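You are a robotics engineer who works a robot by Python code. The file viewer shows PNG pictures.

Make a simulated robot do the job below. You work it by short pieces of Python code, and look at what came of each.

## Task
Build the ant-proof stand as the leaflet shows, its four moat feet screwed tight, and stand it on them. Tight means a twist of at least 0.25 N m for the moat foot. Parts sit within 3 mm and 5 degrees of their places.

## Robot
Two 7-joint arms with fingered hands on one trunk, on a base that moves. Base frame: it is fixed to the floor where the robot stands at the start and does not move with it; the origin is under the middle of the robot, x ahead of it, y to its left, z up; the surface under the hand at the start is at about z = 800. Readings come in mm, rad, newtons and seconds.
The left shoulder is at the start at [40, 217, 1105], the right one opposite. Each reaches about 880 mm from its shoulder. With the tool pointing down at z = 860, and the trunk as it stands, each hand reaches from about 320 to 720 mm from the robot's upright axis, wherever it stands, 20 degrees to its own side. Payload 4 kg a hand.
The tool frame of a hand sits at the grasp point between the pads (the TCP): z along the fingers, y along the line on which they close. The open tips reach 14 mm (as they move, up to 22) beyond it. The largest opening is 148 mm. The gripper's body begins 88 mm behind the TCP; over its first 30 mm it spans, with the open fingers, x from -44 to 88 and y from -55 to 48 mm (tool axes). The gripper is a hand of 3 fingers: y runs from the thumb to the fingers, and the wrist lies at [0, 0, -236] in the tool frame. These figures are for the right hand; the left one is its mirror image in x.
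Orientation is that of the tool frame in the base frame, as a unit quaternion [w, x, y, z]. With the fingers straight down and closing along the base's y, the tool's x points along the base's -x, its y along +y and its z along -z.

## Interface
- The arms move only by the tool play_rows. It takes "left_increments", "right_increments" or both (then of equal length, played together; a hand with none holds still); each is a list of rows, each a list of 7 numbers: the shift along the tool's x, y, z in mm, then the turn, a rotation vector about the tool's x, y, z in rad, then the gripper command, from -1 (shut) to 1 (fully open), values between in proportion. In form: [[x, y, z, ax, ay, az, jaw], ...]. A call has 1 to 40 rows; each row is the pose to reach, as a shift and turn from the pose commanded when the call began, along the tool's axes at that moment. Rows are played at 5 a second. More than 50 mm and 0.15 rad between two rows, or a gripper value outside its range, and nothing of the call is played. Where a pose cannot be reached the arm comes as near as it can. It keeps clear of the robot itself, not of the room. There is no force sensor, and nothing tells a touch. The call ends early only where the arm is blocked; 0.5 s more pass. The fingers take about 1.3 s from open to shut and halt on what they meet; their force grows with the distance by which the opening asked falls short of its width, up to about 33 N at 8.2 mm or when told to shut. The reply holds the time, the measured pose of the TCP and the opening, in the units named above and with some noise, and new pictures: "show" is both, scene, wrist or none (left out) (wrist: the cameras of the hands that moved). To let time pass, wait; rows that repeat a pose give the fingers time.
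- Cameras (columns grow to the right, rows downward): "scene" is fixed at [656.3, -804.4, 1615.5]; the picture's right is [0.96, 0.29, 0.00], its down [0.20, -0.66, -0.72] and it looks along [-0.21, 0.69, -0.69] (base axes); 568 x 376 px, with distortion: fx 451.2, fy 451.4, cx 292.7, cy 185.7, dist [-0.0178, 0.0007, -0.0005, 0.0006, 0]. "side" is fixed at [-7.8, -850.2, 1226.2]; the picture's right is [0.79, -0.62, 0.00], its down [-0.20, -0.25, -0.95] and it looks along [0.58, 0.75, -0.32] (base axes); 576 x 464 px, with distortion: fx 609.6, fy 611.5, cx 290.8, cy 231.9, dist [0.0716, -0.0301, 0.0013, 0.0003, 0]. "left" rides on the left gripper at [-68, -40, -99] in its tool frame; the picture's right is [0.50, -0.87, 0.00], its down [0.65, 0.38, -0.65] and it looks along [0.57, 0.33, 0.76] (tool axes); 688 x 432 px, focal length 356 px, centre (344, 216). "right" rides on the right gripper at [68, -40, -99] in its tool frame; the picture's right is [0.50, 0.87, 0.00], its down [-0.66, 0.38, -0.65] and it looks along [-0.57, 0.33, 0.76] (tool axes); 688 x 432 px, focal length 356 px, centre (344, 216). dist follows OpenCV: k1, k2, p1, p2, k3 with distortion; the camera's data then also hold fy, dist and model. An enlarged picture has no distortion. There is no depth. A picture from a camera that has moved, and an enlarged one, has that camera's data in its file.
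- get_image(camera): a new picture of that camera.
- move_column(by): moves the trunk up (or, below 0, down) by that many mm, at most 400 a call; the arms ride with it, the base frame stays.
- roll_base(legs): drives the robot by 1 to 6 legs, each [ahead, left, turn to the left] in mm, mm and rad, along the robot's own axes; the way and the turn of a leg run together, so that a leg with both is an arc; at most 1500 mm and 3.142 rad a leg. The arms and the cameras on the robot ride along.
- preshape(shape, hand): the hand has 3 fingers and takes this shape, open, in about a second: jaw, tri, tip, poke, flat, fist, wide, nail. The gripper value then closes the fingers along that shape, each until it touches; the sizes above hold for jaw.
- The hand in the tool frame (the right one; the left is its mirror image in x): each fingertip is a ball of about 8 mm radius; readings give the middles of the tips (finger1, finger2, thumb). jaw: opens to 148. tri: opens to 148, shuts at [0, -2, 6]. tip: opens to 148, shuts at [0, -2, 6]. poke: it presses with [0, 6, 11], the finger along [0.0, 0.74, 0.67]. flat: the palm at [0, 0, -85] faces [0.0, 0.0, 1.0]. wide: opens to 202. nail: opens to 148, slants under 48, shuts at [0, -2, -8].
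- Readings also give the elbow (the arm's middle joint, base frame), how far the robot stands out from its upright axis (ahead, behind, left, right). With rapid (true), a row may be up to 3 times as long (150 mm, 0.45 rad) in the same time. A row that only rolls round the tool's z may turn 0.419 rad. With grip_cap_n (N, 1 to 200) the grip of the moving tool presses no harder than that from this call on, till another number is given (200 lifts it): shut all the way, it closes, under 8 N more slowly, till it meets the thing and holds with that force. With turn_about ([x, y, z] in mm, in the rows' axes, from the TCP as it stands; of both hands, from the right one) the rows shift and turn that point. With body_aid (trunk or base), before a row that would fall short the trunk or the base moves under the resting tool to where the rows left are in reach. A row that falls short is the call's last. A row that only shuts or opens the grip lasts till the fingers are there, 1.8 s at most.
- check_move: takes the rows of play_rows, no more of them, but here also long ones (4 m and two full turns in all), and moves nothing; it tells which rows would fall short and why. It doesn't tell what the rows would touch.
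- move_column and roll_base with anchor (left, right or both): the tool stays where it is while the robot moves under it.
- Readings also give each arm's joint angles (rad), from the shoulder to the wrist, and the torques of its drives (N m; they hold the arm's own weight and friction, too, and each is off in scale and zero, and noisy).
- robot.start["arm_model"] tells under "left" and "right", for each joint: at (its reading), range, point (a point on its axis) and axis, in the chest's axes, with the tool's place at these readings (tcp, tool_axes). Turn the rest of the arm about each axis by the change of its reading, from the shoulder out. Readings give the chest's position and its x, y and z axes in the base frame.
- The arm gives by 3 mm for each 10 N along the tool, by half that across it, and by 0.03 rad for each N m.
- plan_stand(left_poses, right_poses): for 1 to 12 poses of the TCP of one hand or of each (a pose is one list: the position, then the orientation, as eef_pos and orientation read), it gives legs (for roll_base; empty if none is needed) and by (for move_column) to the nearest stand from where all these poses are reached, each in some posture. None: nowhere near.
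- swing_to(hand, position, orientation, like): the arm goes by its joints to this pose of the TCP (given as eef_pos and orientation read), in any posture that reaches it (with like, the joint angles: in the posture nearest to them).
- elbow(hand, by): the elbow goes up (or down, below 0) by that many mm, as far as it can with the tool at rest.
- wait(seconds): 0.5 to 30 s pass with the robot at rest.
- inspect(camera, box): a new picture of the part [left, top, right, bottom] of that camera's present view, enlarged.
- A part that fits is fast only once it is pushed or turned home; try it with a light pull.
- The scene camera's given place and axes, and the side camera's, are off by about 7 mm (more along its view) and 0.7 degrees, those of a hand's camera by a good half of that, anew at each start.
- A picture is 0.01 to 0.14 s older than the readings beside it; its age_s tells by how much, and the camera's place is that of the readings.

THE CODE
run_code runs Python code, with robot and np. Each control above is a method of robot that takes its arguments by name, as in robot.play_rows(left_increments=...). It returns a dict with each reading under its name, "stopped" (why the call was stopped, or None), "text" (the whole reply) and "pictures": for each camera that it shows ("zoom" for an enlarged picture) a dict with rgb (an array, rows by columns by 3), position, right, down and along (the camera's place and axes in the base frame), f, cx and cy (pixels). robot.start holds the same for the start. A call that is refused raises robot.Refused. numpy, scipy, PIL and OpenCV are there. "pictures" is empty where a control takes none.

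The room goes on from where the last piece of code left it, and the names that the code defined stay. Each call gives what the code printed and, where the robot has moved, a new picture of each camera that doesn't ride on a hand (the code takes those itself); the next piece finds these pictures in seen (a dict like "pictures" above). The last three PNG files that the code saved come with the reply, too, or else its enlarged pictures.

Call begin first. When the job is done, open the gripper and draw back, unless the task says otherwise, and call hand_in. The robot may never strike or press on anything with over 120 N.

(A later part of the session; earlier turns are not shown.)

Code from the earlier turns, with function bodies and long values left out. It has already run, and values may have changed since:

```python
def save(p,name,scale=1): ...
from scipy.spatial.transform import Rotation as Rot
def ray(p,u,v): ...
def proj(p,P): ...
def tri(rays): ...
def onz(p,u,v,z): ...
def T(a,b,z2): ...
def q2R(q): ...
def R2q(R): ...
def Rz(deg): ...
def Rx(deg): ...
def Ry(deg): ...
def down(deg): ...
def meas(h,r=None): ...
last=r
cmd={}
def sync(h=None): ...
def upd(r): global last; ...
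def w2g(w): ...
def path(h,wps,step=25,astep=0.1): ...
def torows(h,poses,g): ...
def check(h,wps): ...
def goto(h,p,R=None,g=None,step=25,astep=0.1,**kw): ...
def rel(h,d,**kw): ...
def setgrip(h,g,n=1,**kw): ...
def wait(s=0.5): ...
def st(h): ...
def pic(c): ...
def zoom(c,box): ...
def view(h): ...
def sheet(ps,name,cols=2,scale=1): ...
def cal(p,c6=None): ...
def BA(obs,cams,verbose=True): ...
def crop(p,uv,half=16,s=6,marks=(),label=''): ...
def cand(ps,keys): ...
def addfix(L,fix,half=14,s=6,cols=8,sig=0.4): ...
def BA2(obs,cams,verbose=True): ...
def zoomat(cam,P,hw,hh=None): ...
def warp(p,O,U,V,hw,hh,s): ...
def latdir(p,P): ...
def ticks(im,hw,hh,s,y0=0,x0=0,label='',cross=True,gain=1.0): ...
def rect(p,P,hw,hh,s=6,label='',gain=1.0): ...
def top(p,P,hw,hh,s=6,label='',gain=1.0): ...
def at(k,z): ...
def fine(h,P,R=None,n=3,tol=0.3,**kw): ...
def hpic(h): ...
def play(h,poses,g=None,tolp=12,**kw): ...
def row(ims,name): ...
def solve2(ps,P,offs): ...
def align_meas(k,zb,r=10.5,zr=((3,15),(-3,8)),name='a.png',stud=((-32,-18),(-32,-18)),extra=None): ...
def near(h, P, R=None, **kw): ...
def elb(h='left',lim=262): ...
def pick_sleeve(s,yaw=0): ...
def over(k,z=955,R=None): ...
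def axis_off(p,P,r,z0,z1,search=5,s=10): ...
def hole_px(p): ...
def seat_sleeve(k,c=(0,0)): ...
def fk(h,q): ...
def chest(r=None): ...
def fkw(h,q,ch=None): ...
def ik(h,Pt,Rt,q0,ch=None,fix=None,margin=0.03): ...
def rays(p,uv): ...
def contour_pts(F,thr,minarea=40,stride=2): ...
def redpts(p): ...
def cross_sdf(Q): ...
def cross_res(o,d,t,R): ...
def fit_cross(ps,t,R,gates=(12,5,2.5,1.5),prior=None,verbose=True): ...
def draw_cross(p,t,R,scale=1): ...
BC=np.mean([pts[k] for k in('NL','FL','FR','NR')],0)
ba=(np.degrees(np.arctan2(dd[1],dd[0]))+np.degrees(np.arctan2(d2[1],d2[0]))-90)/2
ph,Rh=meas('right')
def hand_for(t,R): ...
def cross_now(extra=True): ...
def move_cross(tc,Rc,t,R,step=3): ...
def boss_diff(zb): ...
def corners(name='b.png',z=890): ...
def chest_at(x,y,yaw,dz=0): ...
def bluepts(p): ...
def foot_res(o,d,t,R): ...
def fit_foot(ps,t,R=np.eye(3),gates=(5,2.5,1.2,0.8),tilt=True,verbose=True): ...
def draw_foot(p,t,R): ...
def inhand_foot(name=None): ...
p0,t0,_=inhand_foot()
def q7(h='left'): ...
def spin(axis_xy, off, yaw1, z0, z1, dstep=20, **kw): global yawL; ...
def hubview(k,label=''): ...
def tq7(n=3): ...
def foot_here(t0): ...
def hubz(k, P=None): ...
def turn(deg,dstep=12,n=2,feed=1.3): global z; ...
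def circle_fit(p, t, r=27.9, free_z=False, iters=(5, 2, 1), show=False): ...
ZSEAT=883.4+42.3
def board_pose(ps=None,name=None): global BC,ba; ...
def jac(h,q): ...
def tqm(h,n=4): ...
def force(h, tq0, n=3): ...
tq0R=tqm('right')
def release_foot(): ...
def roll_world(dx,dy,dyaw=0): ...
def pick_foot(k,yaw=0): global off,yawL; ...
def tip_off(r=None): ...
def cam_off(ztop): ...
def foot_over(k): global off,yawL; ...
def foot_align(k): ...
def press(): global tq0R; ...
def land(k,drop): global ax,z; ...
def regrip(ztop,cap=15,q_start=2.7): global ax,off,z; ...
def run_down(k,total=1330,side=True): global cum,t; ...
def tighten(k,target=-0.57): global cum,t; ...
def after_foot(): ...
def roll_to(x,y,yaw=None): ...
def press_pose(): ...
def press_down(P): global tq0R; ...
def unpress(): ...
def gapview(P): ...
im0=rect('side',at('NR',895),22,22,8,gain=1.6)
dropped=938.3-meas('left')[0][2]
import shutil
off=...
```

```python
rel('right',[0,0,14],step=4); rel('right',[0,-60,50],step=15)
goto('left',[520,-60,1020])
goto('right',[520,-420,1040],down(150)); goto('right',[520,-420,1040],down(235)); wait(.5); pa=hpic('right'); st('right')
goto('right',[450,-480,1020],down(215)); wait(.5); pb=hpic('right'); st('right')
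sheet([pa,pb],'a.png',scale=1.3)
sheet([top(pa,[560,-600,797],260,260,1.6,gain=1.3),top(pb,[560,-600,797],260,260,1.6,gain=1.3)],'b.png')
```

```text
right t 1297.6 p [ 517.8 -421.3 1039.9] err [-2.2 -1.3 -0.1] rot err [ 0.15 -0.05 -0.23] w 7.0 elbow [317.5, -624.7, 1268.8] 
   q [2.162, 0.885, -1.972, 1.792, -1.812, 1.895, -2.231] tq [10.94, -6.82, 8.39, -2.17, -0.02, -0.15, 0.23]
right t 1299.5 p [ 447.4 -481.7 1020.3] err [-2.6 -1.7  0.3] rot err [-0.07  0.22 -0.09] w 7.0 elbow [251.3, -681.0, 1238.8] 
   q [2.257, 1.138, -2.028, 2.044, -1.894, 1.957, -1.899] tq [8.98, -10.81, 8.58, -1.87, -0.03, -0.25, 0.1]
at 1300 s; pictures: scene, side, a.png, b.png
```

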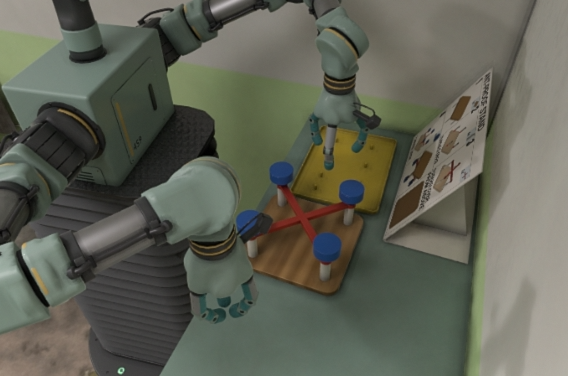

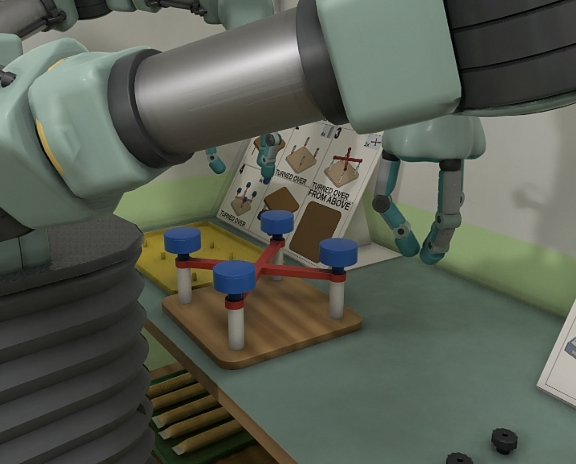

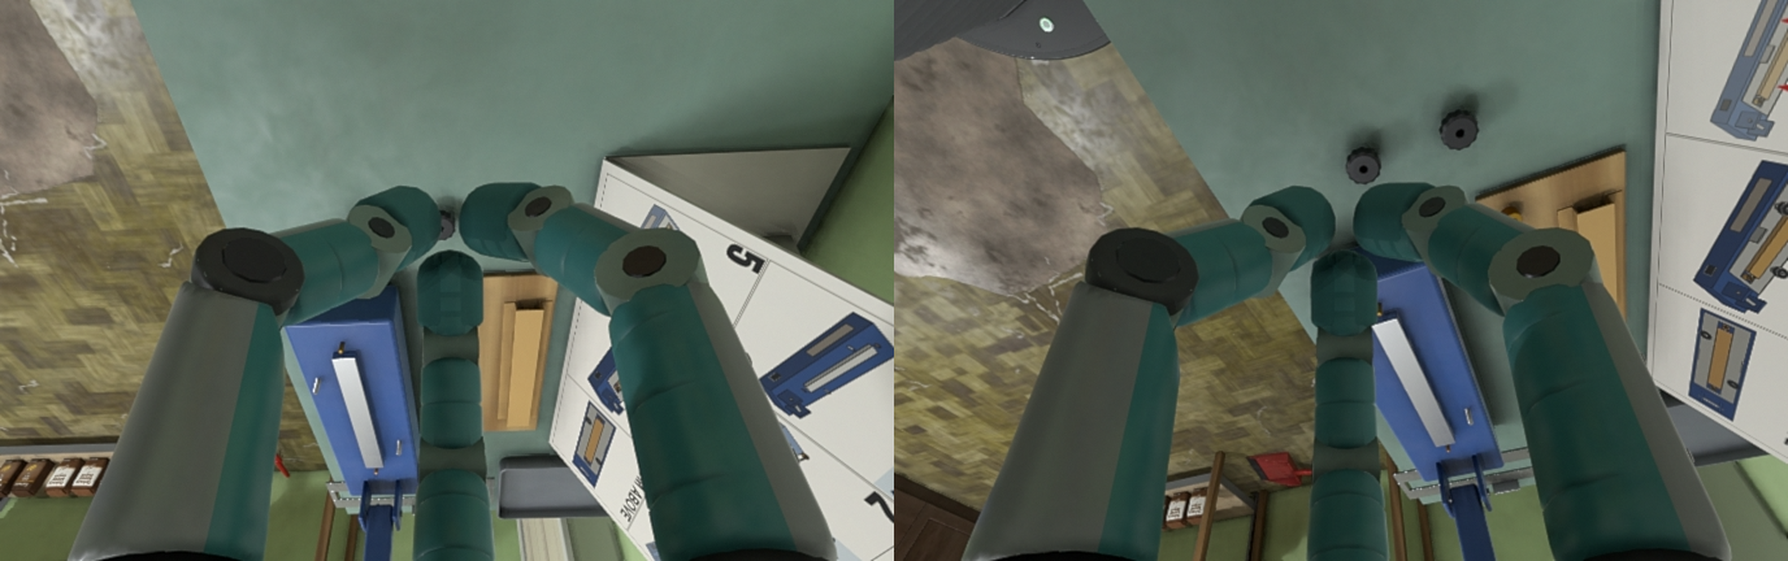

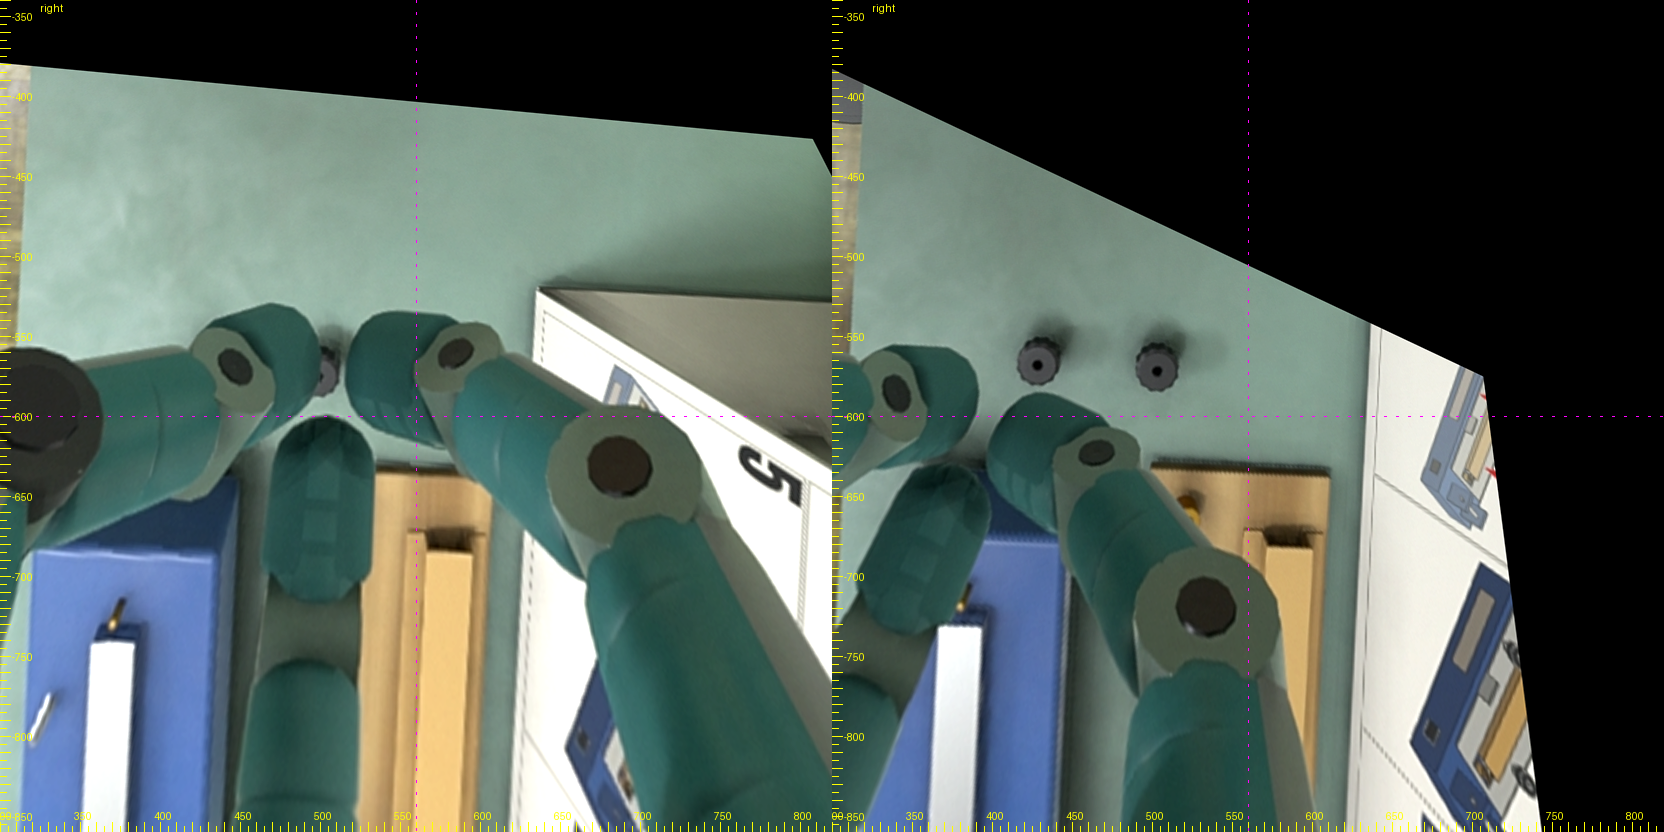

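```python
def Hz(yaw,roll): return Rz(yaw)@Rx(90)@down(roll)   # level hand pointing to +y; roll 180 = thumb up, 0 = thumb down
qr=np.array([1.45,1.07,-1.75,2.38,-2.17,0.9,0.0])
print(last['chest position'],last['trunk travel left (down, up)'])
for name,P_,roll in [('pre',[470,-300,960],180),('in',[478,-188,960],180),('high',[478,-188,1000],90),('high',[478,-188,1000],0),('set',[478,-188,913],0),('out',[470,-300,913],0)]:
    for j3 in(-1.5,-1.9,-2.3):
        q0=qr.copy(); q0[6]=np.radians(180-roll)-0.3
        q,err=ik('right',np.array(P_,float),Hz(-5,roll),q0,None,{2:j3}); Pj=fkw('right',q)[2]
        print(name,roll,j3,q,'err %.1f'%err,'elbow',Pj[3].round(0),'wrist',Pj[5].round(0))
```

```text
[33.4, -161.4, 1137.0] [-309.0, 197.0]
pre 180 -1.5 [ 1.05  1.21 -1.5   1.86 -0.17  0.9  -2.31] err 0.0 elbow [ 244. -695. 1062.] wrist [ 449. -535.  960.]
pre 180 -1.9 [ 1.36  1.2  -1.9   1.86 -2.62 -0.93  1.12] err 0.0 elbow [ 261. -692. 1094.] wrist [ 450. -535.  960.]
pre 180 -2.3 [ 1.64  1.13 -2.3   1.86 -2.37 -1.01  0.94] err 0.0 elbow [ 283. -681. 1130.] wrist [ 450. -535.  960.]
in 180 -1.5 [ 1.09  0.98 -1.54  1.95 -2.83 -0.54  1.1 ] err 4.3 elbow [ 306. -646. 1033.] wrist [ 455. -423.  955.]
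in 180 -1.9 [ 1.36  0.96 -1.9   1.95 -2.45 -0.61  0.8 ] err 0.0 elbow [ 329. -640. 1080.] wrist [ 458. -423.  960.]
in 180 -2.3 [ 1.63  0.86 -2.3   1.95 -2.02 -0.8   0.53] err 0.0 elbow [ 357. -618. 1133.] wrist [ 458. -423.  960.]
high 90 -1.5 [ 1.18  1.01 -1.55  2.02 -2.83 -0.49  2.73] err 5.4 elbow [ 308. -652. 1055.] wrist [ 454. -422.  994.]
high 90 -1.9 [ 1.46  0.99 -1.9   2.01 -2.47 -0.55  2.44] err 0.0 elbow [ 326. -647. 1102.] wrist [ 457. -423. 1000.]
high 90 -2.3 [ 1.73  0.89 -2.3   2.01 -2.03 -0.74  2.15] err 0.0 elbow [ 349. -626. 1158.] wrist [ 457. -423. 1000.]
high 0 -1.5 [ 1.17  1.03 -1.54  2.25 -1.73 -0.08  2.97] err 43.9 elbow [ 301. -658. 1056.] wrist [ 401. -400. 1014.]
high 0 -1.9 [ 1.45  1.01 -1.91  2.23 -1.6  -0.3   2.97] err 42.1 elbow [ 320. -652. 1103.] wrist [ 404. -402. 1012.]
high 0 -2.3 [ 1.71  0.93 -2.26  2.24 -1.46 -0.54  2.97] err 43.1 elbow [ 340. -636. 1153.] wrist [ 402. -403. 1011.]
set 0 -1.5 [ 1.    0.98 -1.59  2.13 -1.87 -0.19  2.97] err 51.1 elbow [ 295. -646. 1014.] wrist [ 394. -397.  935.]
set 0 -1.9 [ 1.27  0.95 -1.94  2.11 -1.72 -0.42  2.97] err 46.5 elbow [ 325. -638. 1057.] wrist [ 399. -400.  932.]
set 0 -2.3 [ 1.51  0.86 -2.29  2.1  -1.55 -0.67  2.97] err 44.9 elbow [ 355. -618. 1103.] wrist [ 402. -403.  931.]
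out 0 -1.5 [ 0.94  1.25 -1.59  2.23 -1.88 -0.29  2.97] err 85.8 elbow [ 223. -702. 1052.] wrist [ 350. -479.  942.]
out 0 -1.9 [ 1.25  1.22 -1.98  2.2  -1.81 -0.44  2.97] err 82.0 elbow [ 246. -697. 1079.] wrist [ 355. -482.  938.]
out 0 -2.3 [ 1.55  1.15 -2.36  2.18 -1.7  -0.63  2.97] err 78.7 elbow [ 275. -686. 1112.] wrist [ 359. -486.  936.]
at 1300 s; pictures: none, as the robot has not moved
```

```python
goto('right',[480,-440,1040],down(175)); board_pose()
by=ba-45
wps=[([475,-400,1040],Rz(by)@Rx(45)@down(180)),([465,-340,1020],Hz(by,180))]
print(check('right',wps))
for P_,R_ in wps:
    goto('right',P_,R_,astep=0.07); st('right')
setgrip('right',w2g(60),n=2)
row([zoomat('side',[455,-450,1020],200,120),zoomat('scene',[455,-450,1020],200,150)],'a.png')
```

```text
board [ 474.87 -149.12] yaw -5.413317551843562 n [463, 239] {'FL': [567.6, -72.4], 'NL': [398.2, -56.4], 'NR': [382.1, -225.8], 'FR': [551.6, -241.9]}
every row is in reach
right fingertips at the last pose, as now bent (base frame): [[475.0, -336.0, 1014.0], [455.0, -334.0, 1015.0], [465.0, -335.0, 1032.0]]
right t 1304.4 p [ 473.1 -400.4 1039.2] err [-1.9 -0.4 -0.8] rot err [-0.03 -0.02  0.07] w 7.0 elbow [219.5, -712.4, 1166.7] 
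   q [1.824, 1.335, -1.635, 1.93, -1.271, 1.395, -1.276] tq [8.77, -3.64, 9.83, -1.04, 0.57, -0.27, 0.18]
right t 1307.3 p [ 463.3 -340.6 1020.3] err [-1.7 -0.6  0.3] rot err [-0.08  0.    0.06] w 7.0 elbow [208.5, -717.3, 1098.9] 
   q [1.216, 1.36, -1.536, 1.927, -0.206, 0.984, -2.19] tq [7.32, 5.35, 9.12, 0.96, 0.71, -0.06, 0.15]
at 1309 s; pictures: scene, side, a.png
```

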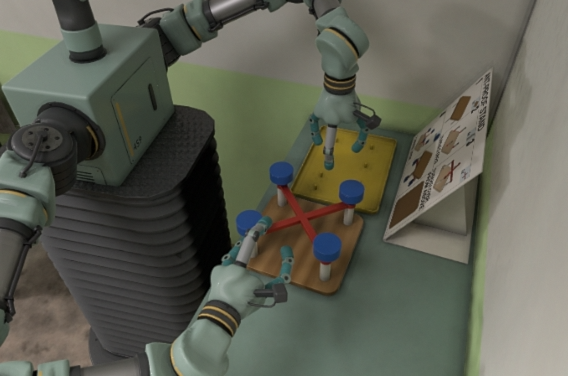

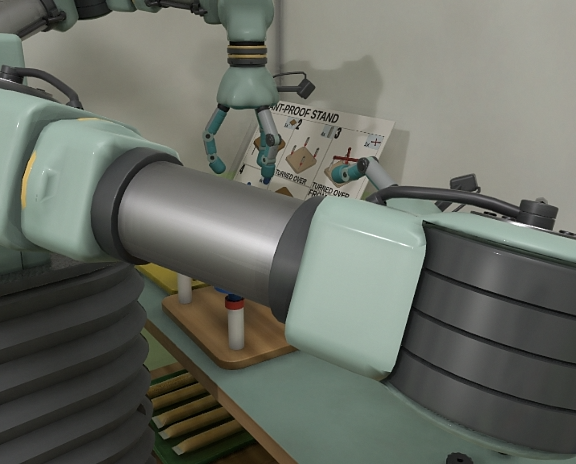

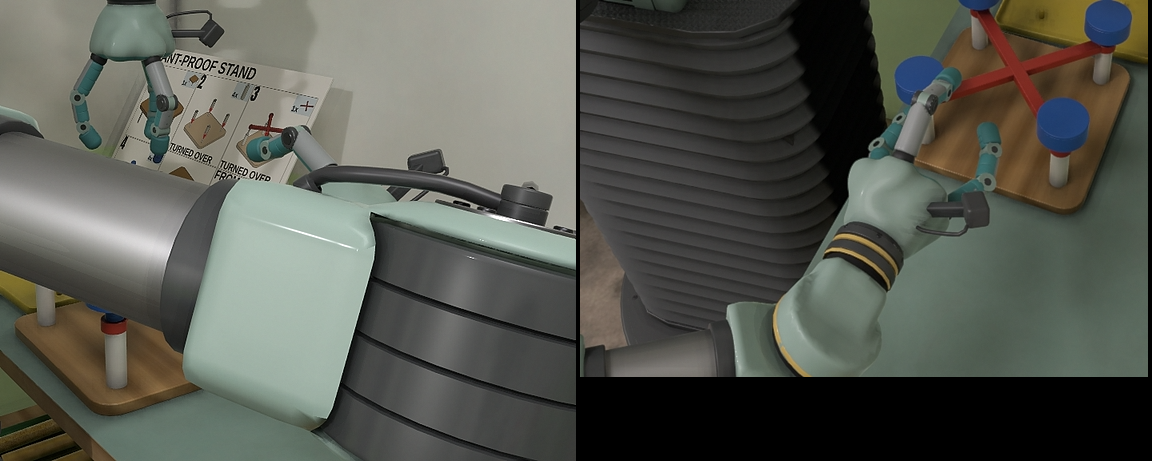

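```python
goto('right',[455,-400,1030]); 
yw=by+90; uy=Rz(yw)@[0,1,0]; G=BC-13.5*uy
goto('left',[G[0],G[1],1010],down(yw),g=w2g(64)); yawL=yw
near('left',[G[0],G[1],920],step=15); st('left')
p=hpic('left'); tc,Rc=fit_cross([p],np.r_[BC[:2],883.4],Rz(ba),gates=(4,2,1.5))
a=top(p,np.r_[BC[:2],883.4],60,60,4)
near('left',[G[0],G[1],885.5],step=6); st('left'); print(last['left_fingertips'])
row([a,hpic('left'),zoomat('scene',np.r_[BC[:2],890],70,60)],'a.png')
```

```text
left t 1315.4 p [ 488.7 -150.8  919.4] err [ 0.39 -0.4  -0.6 ] rot err [ 0.16 -0.01 -0.1 ] w 63.2 elbow [406.6, 112.4, 1217.0] 
   q [1.81, 0.155, -1.829, 1.677, -1.833, 1.59, 0.826] tq [18.33, 0.83, 6.67, -0.5, -0.19, -0.15, -0.09]
cross centre [ 475.14 -148.76  885.31] rpy [ 0.56  0.9  39.51] n [565] rms [0.36] bias [0.71]
left t 1316.9 p [ 488.1 -150.9  885.8] err [-0.21 -0.5   0.3 ] rot err [ 0.16 -0.01 -0.1 ] w 63.2 elbow [411.1, 110.6, 1197.7] 
   q [1.749, 0.15, -1.857, 1.679, -1.878, 1.545, 0.86] tq [18.5, -1.76, 6.48, -0.32, -0.29, -0.17, 0.02]
[[-33.4, 20.2, 5.9], [33.2, 19.4, 5.9], [0.3, -39.5, 6.1]]
at 1317 s; pictures: scene, side, a.png
```

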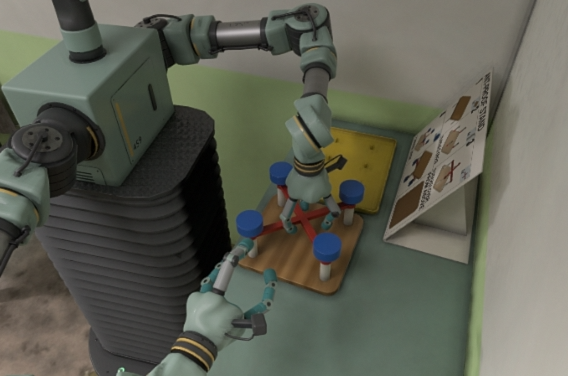

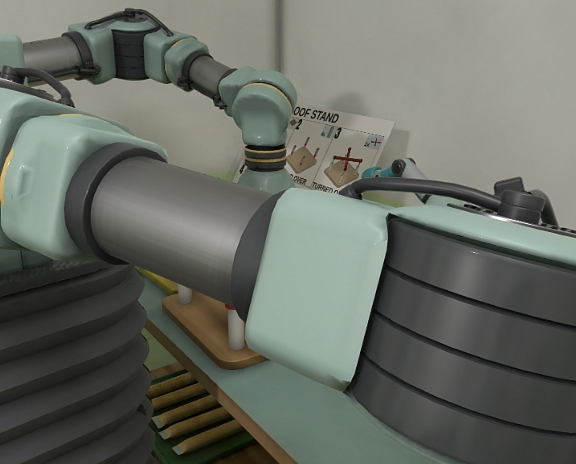

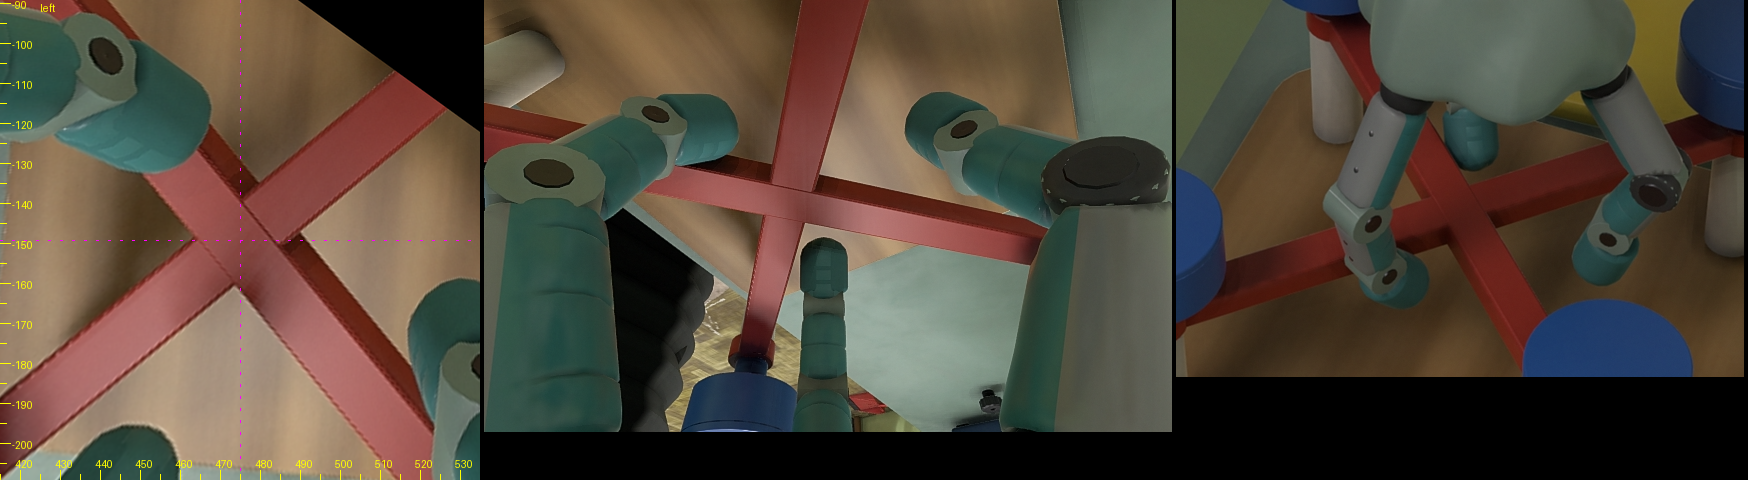

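```python
tq0L=tqm('left',5)
setgrip('left',-1,n=3,grip_cap_n=12); setgrip('left',-1,n=3,grip_cap_n=30); print(last['left_gripper_width'],last['left_fingertips'])
p0=hpic('left')
def cross_inhand(p,t0=None,R0_=None):
    ph,Rh=p['tcp']; t,R=fit_cross([p],ph+Rh@inhL[0],Rh@inhL[1],gates=(5,2.5,1.5),verbose=False)
    print('in left hand',Rh.T@(t-ph),'world',t,'rpy',Rot.from_matrix(R@Rz(-45)).as_euler('xyz',degrees=True)); return t,R
ph,Rh=meas('left'); inhL=(Rh.T@(np.r_[BC[:2],883.4]-ph),Rh.T@Rz(ba))
cross_inhand(p0)
rel('left',[0,0,18],step=2); st('left'); print(force('left',tq0L,4),last['left_gripper_width'],last['left_fingertips'])
p1=hpic('left'); cross_inhand(p1); wait(4); p2=hpic('left'); cross_inhand(p2)
row([p0,p2,zoomat('scene',np.r_[BC[:2],870],170,140)],'a.png')
```

```text
t: 1324.1
left_eef_pos: [490.4, -152.2, 900.3]
left_orientation: [0.003, -0.673, 0.74, -0.004]
left_gripper_width: 0.2
left_shape: jaw
left_fingertips: [[-8.2, 3.2, 6.7], [7.5, 3.6, 4.6], [0.5, -8.0, 7.3]]
left_joint angles: [1.768, 0.152, -1.845, 1.667, -1.861, 1.555, 0.841]
left_joint torques: [5.32, -2.87, -2.3, 2.83, 0.34, 0.05, 0.11]
left_elbow: [407.3, 110.2, 1201.5]
right_eef_pos: [452.6, -400.9, 1030.2]
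right_orientation: [-0.705, 0.708, -0.034, 0.033]
right_gripper_width: 58.1
right_shape: jaw
right_fingertips: [[33.0, 18.8, 6.7], [-33.1, 18.9, 6.2], [0.3, -37.7, 5.8]]
right_joint angles: [1.204, 1.454, -1.51, 1.833, -0.29, 1.215, -2.234]
right_joint torques: [7.35, 7.8, 9.28, 1.37, 0.8, 0.02, 0.22]
right_elbow: [179.2, -726.3, 1112.9]
left joints allow a turn about the tool's z of: [3.84, -2.618]
trunk travel left (down, up): [-309.0, 197.0]
robot x, y, heading: [30.4, -161.1, 0.075]
stands out: [533.0, 276.0, 302.0, 641.0]
chest position: [30.4, -163.7, 1137.2]
chest axes: [[0.9973, 0.0733, -0.0016], [-0.0733, 0.9973, 0.0019], [0.0017, -0.0018, 1.0]]
Traceback (most recent call last):
  File "code92", line 3, in <module>
    setgrip('left',-1,n=3,grip_cap_n=12); setgrip('left',-1,n=3,grip_cap_n=30); print(last['left_gripper_width'],last['left_fingertips'])
                                          ~~~~~~~^^^^^^^^^^^^^^^^^^^^^^^^^^^^^
  File "code8", line 45, in setgrip
    def setgrip(h,g,n=1,**kw): return play(h,[cmd[h]]*n,g,**kw)
                                      ~~~~^^^^^^^^^^^^^^^^^^^^^
  File "code20", line 15, in play
    print(r['text']); sync(h); raise RuntimeError('stopped or short')
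                               ^^^^^^^^^^^^^^^^^^^^^^^^^^^^^^^^^^^^^^
RuntimeError: stopped or short
at 1324 s; pictures: scene, side
```

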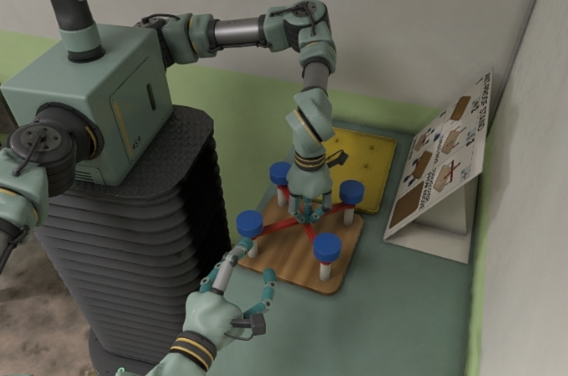

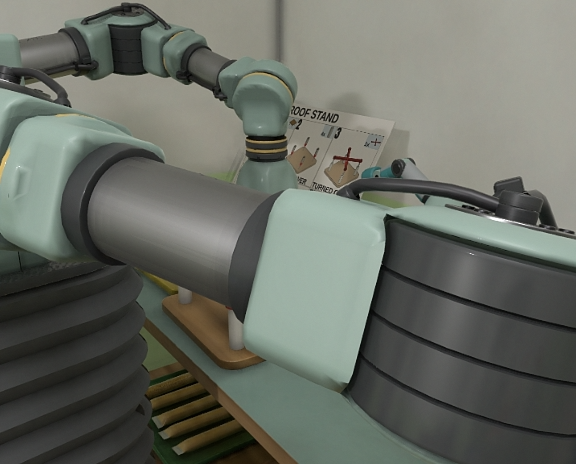

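```python
print(force('left',tq0L,2))
p0=hpic('left'); z0=zoomat('scene',np.r_[BC[:2],890],70,60)
r=upd(robot.play_rows(left_increments=[[0,0,-d_,0,0,0,-1] for d_ in (5,10,15,20,25,30,35)],show='none')); wait(.5); sync('left'); st('left'); print(force('left',tq0L,2))
setgrip('left',w2g(64),n=2); board_pose(ps=[hpic('left'),zoomat('scene',np.r_[BC[:2],870],150,140)])
row([p0,z0,hpic('left')],'a.png')
```

```text
[ -3.77  -0.82 -10.48]
left t 1329.7 p [ 487.5 -150.4  918.6] err [0. 0. 0.] rot err [0. 0. 0.] w 0.2 elbow [402.6, 113.7, 1215.0] 
   q [1.806, 0.159, -1.826, 1.679, -1.831, 1.588, 0.827] tq [18.68, -1.16, 6.96, -0.21, -0.17, -0.07, -0.15]
[ 0.05 -0.03  1.54]
board [ 455.92 -148.64] yaw -5.135024069711662 n [301, 164] {'FL': [548.3, -71.5], 'NL': [378.8, -56.3], 'NR': [363.5, -225.8], 'FR': [533.1, -241.0]}
at 1333 s; pictures: scene, side, a.png
```

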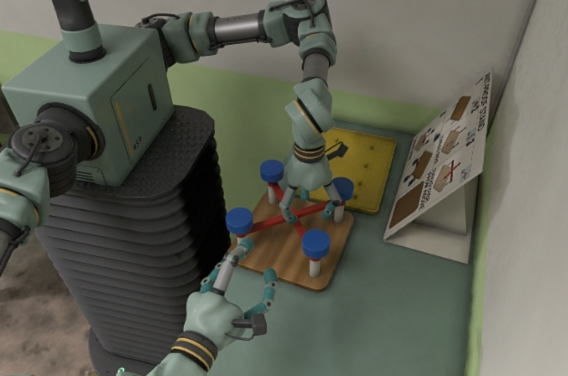

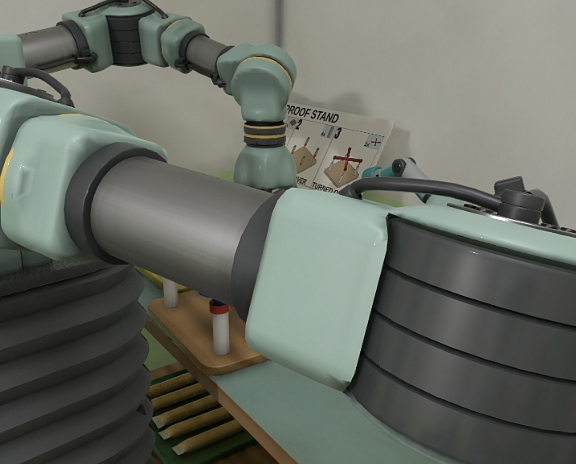

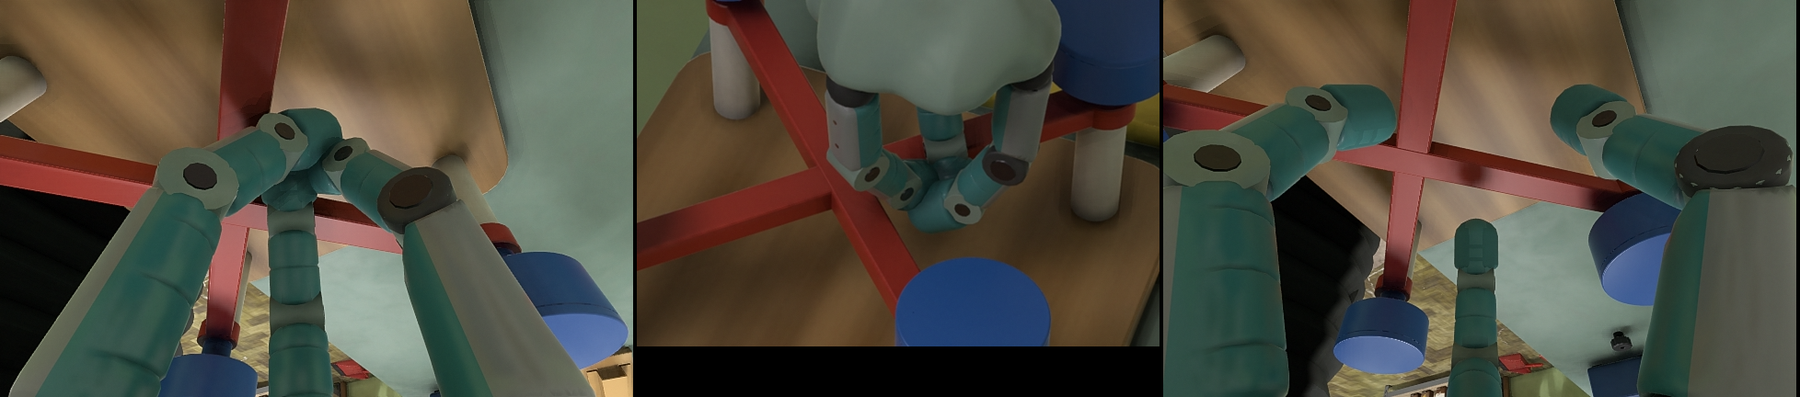

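```python
goto('left',[490,-150,1020],step=15); 
goto('right',[470,-410,1050],Rz(by)@Rx(45)@down(180),astep=0.07); goto('right',[470,-470,1070],down(120),astep=0.07); goto('right',[440,-500,1080],down(40)); st('right')
roll_to(-10,-215,3)
board_pose(name='b.png'); by=ba-45
ex=Rz(by)@[1,0,0]; yw=by+90
Pp=np.r_[BC[:2],0]+ex*(119+31+14); Pp[2]=819.5
print(Pp,check('left',[(Pp+[0,0,190],down(yw)),(Pp,down(yw)),(Pp-70*ex,down(yw))]))
goto('left',Pp+[0,0,190],down(yw),g=w2g(60)); near('left',Pp+[0,0,40],step=15); st('left')
row([hpic('left'),zoomat('side',Pp+[-30,0,30],120,80),zoomat('scene',Pp+[-30,0,30],120,100)],'a.png')
```

```text
right t 1345.5 p [ 437.6 -501.6 1079.5] err [-2.4 -1.6 -0.5] rot err [ 0.19 -0.18 -0.38] w 58.2 elbow [259.1, -689.9, 1206.9] 
   q [1.963, 1.182, -1.445, 1.969, -2.244, 2.543, 0.798] tq [7.96, -5.62, 7.85, -1.49, -0.17, -0.13, 0.24]
base [-14.5, -211.4, 0.051]
board [ 451.6  -147.58] yaw -5.132775476849929 n [464, 453] {'FL': [544.0, -70.4], 'NL': [374.5, -55.2], 'NR': [359.2, -224.7], 'FR': [528.7, -240.0]}
[ 614.94 -162.26  819.5 ] every row is in reach
left fingertips at the last pose, as now bent (base frame): [[528.0, -119.0, 813.0], [522.0, -188.0, 813.0], [585.0, -159.0, 813.0]]
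left t 1354.2 p [ 614.  -162.5  859.8] err [-0.94 -0.24  0.3 ] rot err [0.33 0.15 0.35] w 60.5 elbow [382.1, -6.8, 1149.7] 
   q [1.632, -0.014, -1.953, 0.78, -1.735, 1.614, 0.129] tq [22.4, -1.36, 4.46, -1.31, -0.19, -0.04, -0.1]
at 1354 s; pictures: scene, side, b.png, a.png
```

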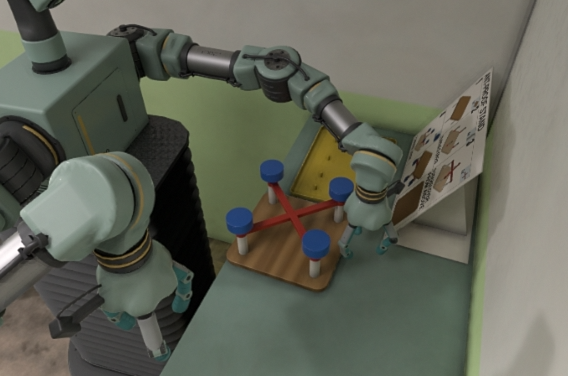

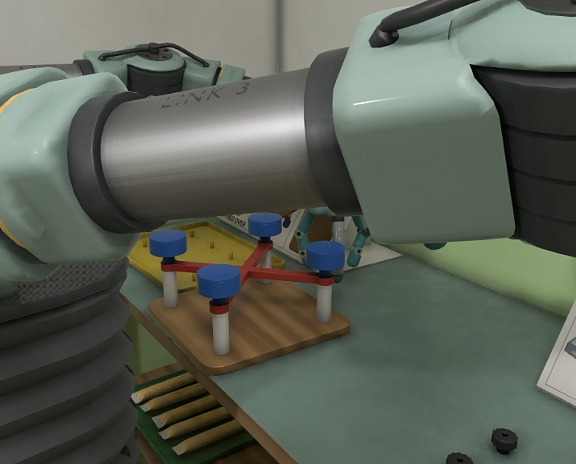

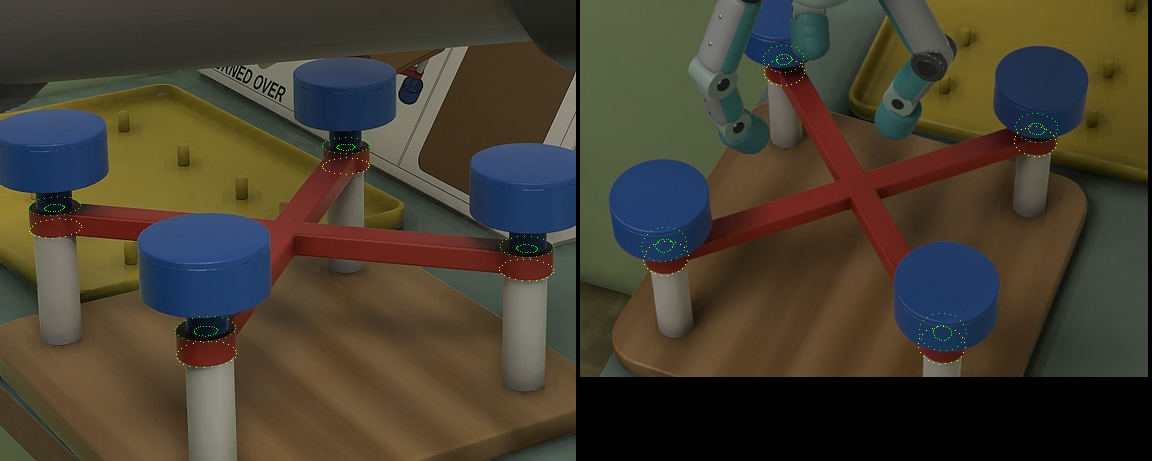

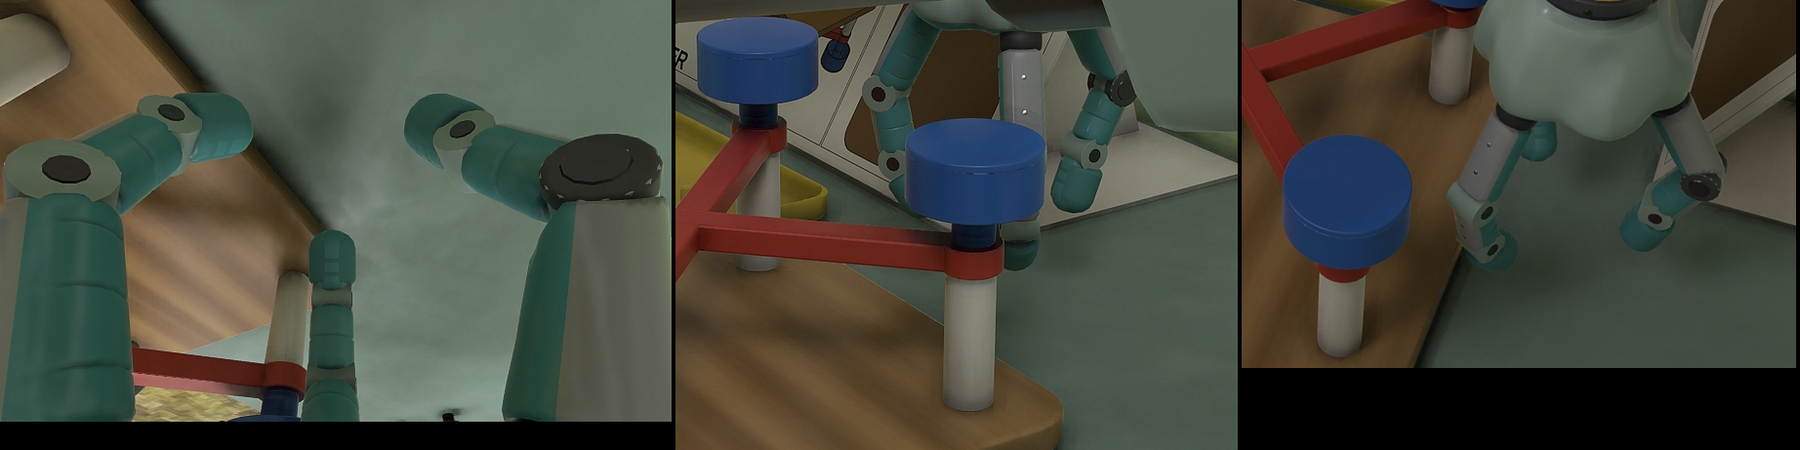

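```python
tn=Rz(-3.1)@[1,0,0]; TE=np.array([332,-148,797.3])
near('left',np.r_[Pp[:2],820.5],down(-3.1+90),step=6); tq0L=tqm('left',3)
for d_ in (22,25):
    rel('left',-d_*tn,step=3); print(force('left',tq0L,2),meas('left')[0])
board_pose(); m=(BC-TE)@tn; print('centre inside the edge',m)
rel('left',-(m-61)*tn,step=3); print(force('left',tq0L,2),meas('left')[0])
board_pose(); print('centre inside the edge',(BC-TE)@tn)
rel('left',15*tn,step=5); rel('left',[0,0,190],step=15)
```

```text
[-4.06 -0.3  -1.31] [ 595.  -160.3  820.9]
[-4.08 -1.12 -3.12] [ 570.7 -158.8  821.5]
board [ 431.55 -148.08] yaw -2.9329181732892167 n [217, 242] {'FL': [520.9, -67.4], 'NL': [350.9, -58.7], 'NR': [342.2, -228.7], 'FR': [512.2, -237.4]}
centre inside the edge 99.41146261237937
[-4.54  0.19 -3.24] [ 531.6 -158.   821.4]
board [ 409.43 -152.06] yaw -2.8685588566890488 n [306, 209] {'FL': [498.7, -71.3], 'NL': [328.7, -62.8], 'NR': [320.2, -232.8], 'FR': [490.2, -241.3]}
centre inside the edge 77.53824402222291
at 1374 s; pictures: scene, side, 1814_zoom.png, 1818_zoom.png, 1819_zoom.png
```

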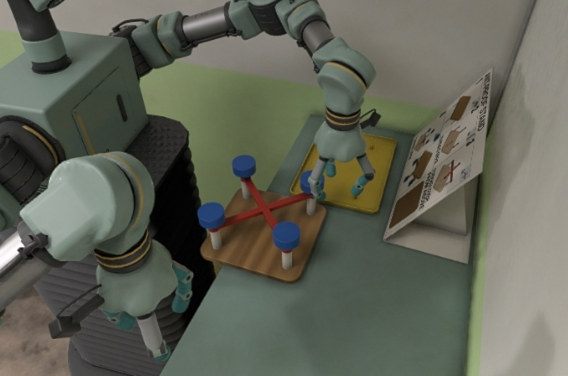

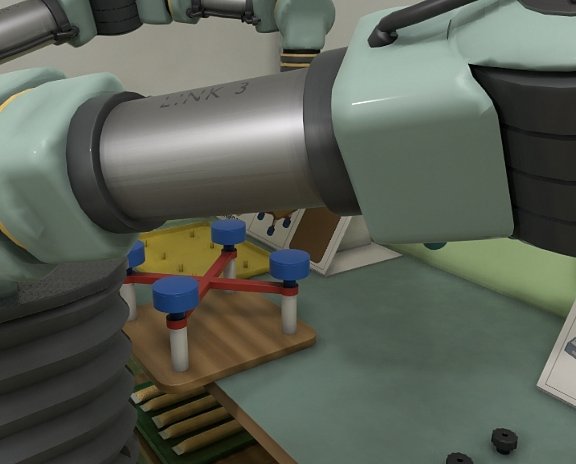

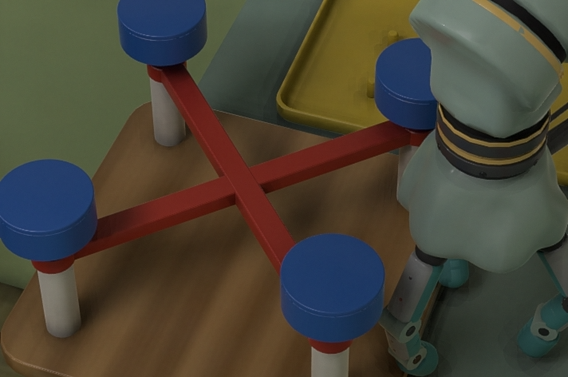

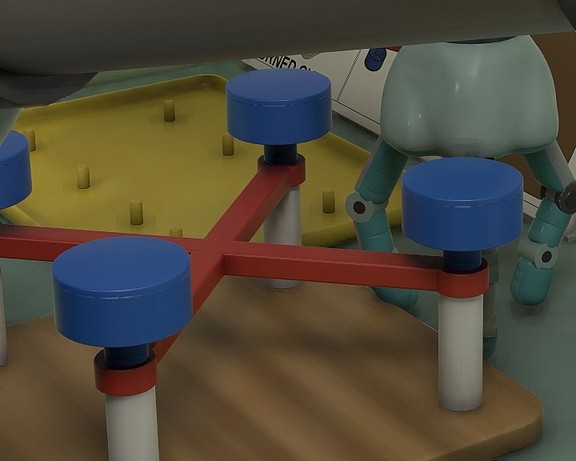

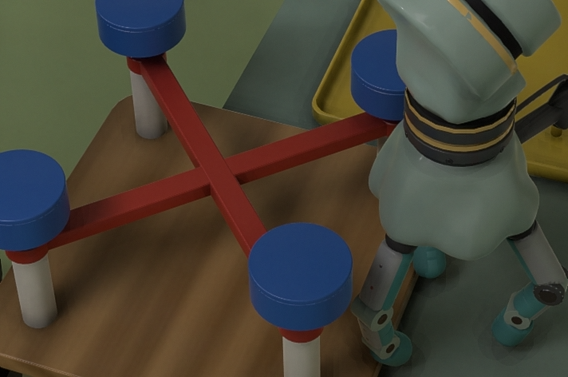

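```python
BC[:2]=[385,-150]
board_pose(); board_pose(name='a.png'); print('centre inside the edge',(BC-TE)@tn)
row([zoomat('side',[300,-150,800],150,80),zoomat('scene',[300,-150,800],150,120)],'b.png')
```

```text
board [ 385.78 -146.92] yaw -2.9699943714502908 n [490, 472] {'FL': [475.2, -66.3], 'NL': [305.2, -57.5], 'NR': [296.4, -227.5], 'FR': [466.4, -236.3]}
board [ 385.79 -146.9 ] yaw -2.975739143676357 n [492, 476] {'FL': [475.2, -66.3], 'NL': [305.2, -57.5], 'NR': [296.4, -227.5], 'FR': [466.4, -236.3]}
centre inside the edge 53.654457585640465
at 1374 s; pictures: a.png, b.png
```

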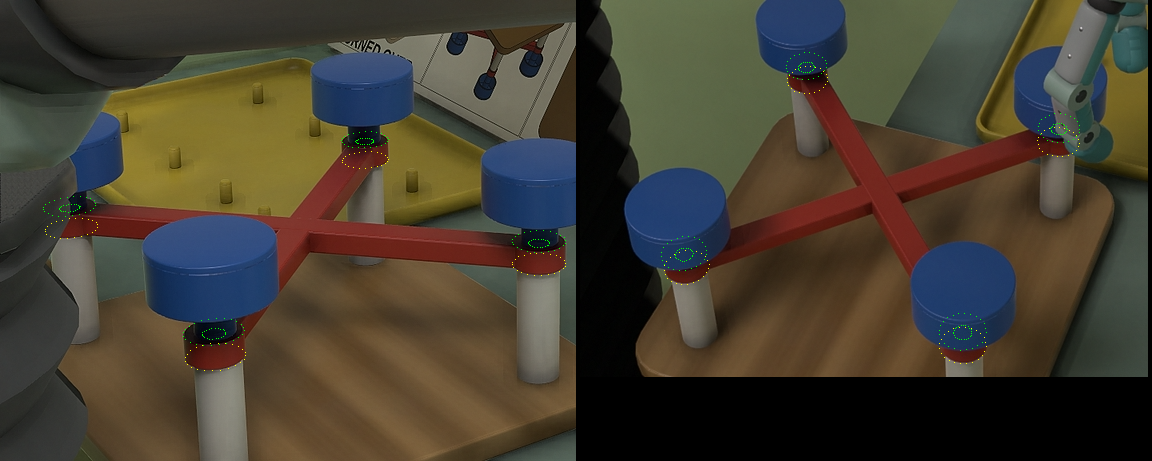

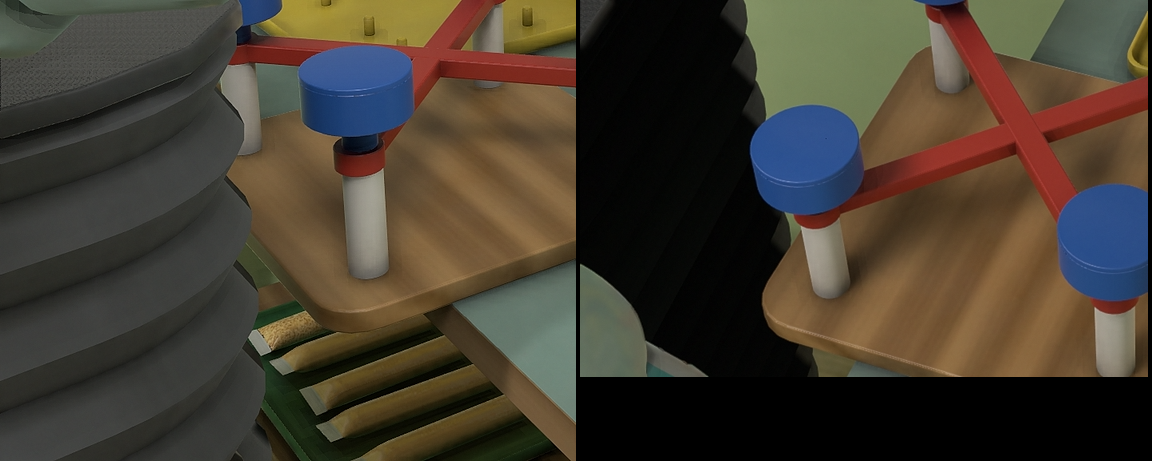

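```python
goto('left',[500,-80,1100],down(130)); goto('left',[465,-20,1120],down(175),g=1); st('left')
roll_to(-330,-190,0); st('left'); st('right')
row([hpic('left'),hpic('right')],'a.png')
qr=np.array(last['right_joint angles'])
for name,P_,roll in [('pre',[230,-140,800],180),('in',[308,-145,800],180),('high',[400,-150,1000],180),('high',[400,-150,1000],0),('set',[450,-153,913],0),('out',[330,-147,913],0)]:
    for j3 in(-1.3,-1.8):
        best=None
        for q5,q6,q7_ in [(-2,1.5,0),(-2,1.5,2),(-2,1.5,-2),(1,1.5,0),(1,1.5,2),(1,1.5,-2)]:
            q0=np.array([1.2,0.8,j3,1.8,q5,q6,q7_]); q,err=ik('right',np.array(P_,float),Hz(-93,roll),q0,None,{2:j3})
            if err<1 and q[5]>0: best=q; break
        print(name,roll,j3,best,None if best is None else fkw('right',best)[2][3].round(0))
```

```text
left t 1378.6 p [ 466.3  -20.2 1121.4] err [ 1.3 -0.2  1.4] rot err [ 0.1  -0.23  0.19] w 146.9 elbow [273.6, 185.3, 1329.9] 
   q [2.22, 0.55, -1.873, 1.587, -1.686, 1.988, 1.749] tq [16.34, -3.64, 5.66, -1.68, -0.05, 0.01, 0.09]
base [-332.0, -182.5, 0.003]
left t 1382.5 p [ 157.4  -15.8 1122.2] err [0. 0. 0.] rot err [0. 0. 0.] w 146.9 elbow [-25.8, 198.2, 1327.7] 
   q [2.22, 0.548, -1.873, 1.587, -1.686, 1.988, 1.749] tq [16.74, -3.75, 6.57, -1.3, -0.07, 0.15, -0.14]
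right t 1382.5 p [  53.3 -553.9 1079. ] err [0. 0. 0.] rot err [0. 0. 0.] w 58.2 elbow [-138.3, -727.9, 1205.7] 
   q [1.963, 1.182, -1.447, 1.969, -2.248, 2.541, 0.792] tq [8.5, -5.77, 7.63, -1.42, -0.1, -0.26, 0.26]
pre 180 -1.3 [ 0.52  0.05 -1.3   1.47  1.62  1.57  1.1 ] [-104. -388.  824.]
pre 180 -1.8 [ 0.86  0.05 -1.8   1.47  1.77  2.03  1.17] [ -19. -391.  894.]
in 180 -1.3 [ 0.67  0.   -1.3   1.22  1.77  1.41  1.3 ] [ -58. -373.  857.]
in 180 -1.8 [ 0.95  0.01 -1.8   1.22  2.01  1.74  1.43] [   2. -375.  920.]
high 180 -1.3 [ 1.11  0.04 -1.3   1.34  2.24  1.49  1.02] [  40. -387.  983.]
high 180 -1.8 [ 1.42  0.05 -1.8   1.34  2.49  1.65  1.34] [  69. -389. 1075.]
high 0 -1.3 [ 1.11  0.04 -1.3   1.34  2.24  1.49 -2.12] [  40. -387.  983.]
high 0 -1.8 [ 1.42  0.05 -1.8   1.34  2.49  1.65 -1.8 ] [  69. -389. 1075.]
set 0 -1.3 [ 1.04 -0.09 -1.3   0.85  2.15  1.12 -1.72] [  25. -339.  964.]
set 0 -1.8 [ 1.24 -0.08 -1.8   0.85  2.46  1.27 -1.51] [  48. -341. 1015.]
out 0 -1.3 [ 0.86  0.06 -1.3   1.47  1.97  1.58 -2.14] [  -9. -394.  905.]
out 0 -1.8 [ 1.2   0.07 -1.8   1.47  2.17  1.88 -1.9 ] [  47. -396.  998.]
at 1383 s; pictures: scene, side, a.png
```

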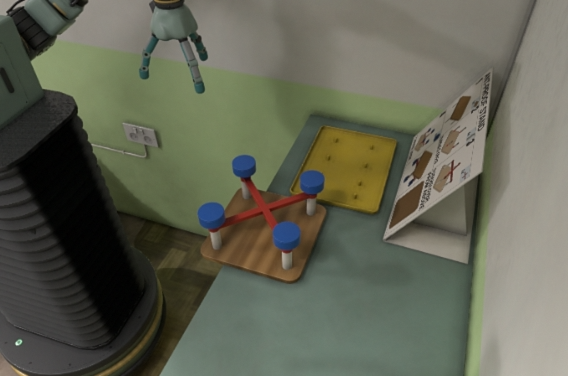

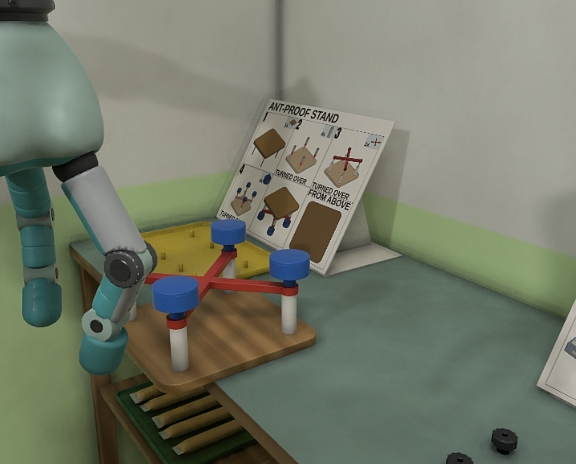

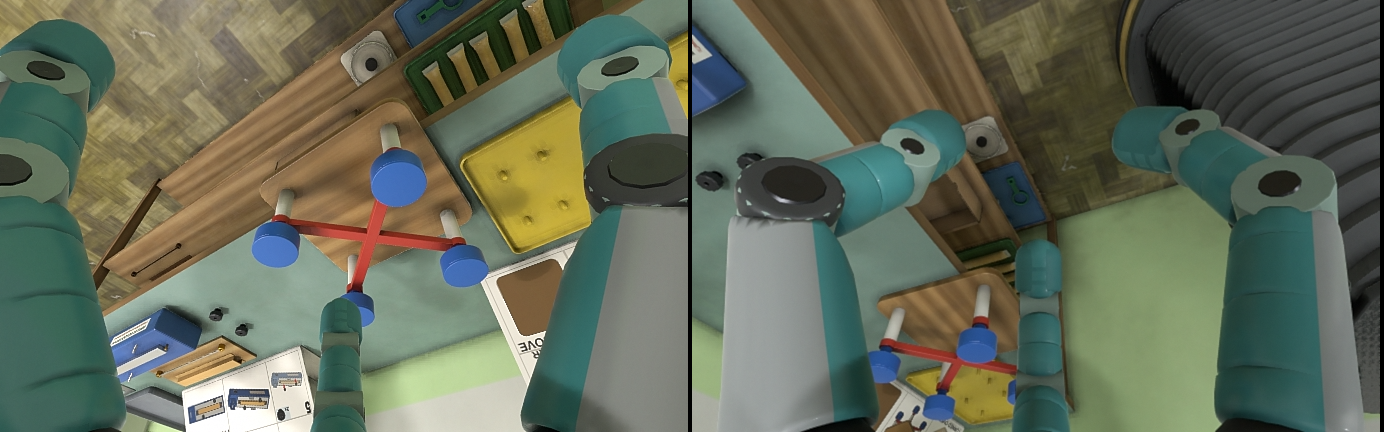

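```python
W=np.array([-10,-350,1010.])
def wpose(R): return (W+236*R[:,2],R)
goto('right',[30,-450,1000],down(110)); goto('right',[20,-400,960],down(175)); st('right')
seq=[wpose(Rx(a)@down(180)) for a in (45,90)]+[wpose(Hz(a,180)) for a in(-20,-40,-60,-80,-93)]
seq[0]=(np.array([5,-230,950.]),seq[0][1])
print(check('right',seq))
```

```text
right t 1388.5 p [  21.1 -399.9  959.3] err [ 1.1  0.1 -0.7] rot err [-0.23  0.01 -0.16] w 58.2 elbow [-48.7, -668.4, 1180.6] 
   q [1.74, 0.909, -1.545, 2.358, -2.033, 1.97, -0.675] tq [9.7, -2.06, 7.03, -0.97, -0.05, -0.21, 0.12]
right hand would fall short: row 5, 6, 7 (row 5: joint 5 at its end (1 is at the shoulder); short by 57.0 mm and 0.244 rad; another posture of the arm reaches the last pose; with body_aid the robot looks for a place from which the rows are in reach)
right fingertips at the last pose, as now bent (base frame): [[231.0, -396.0, 991.0], [235.0, -330.0, 991.0], [233.0, -363.0, 1048.0]]
at 1388 s; pictures: scene, side
```

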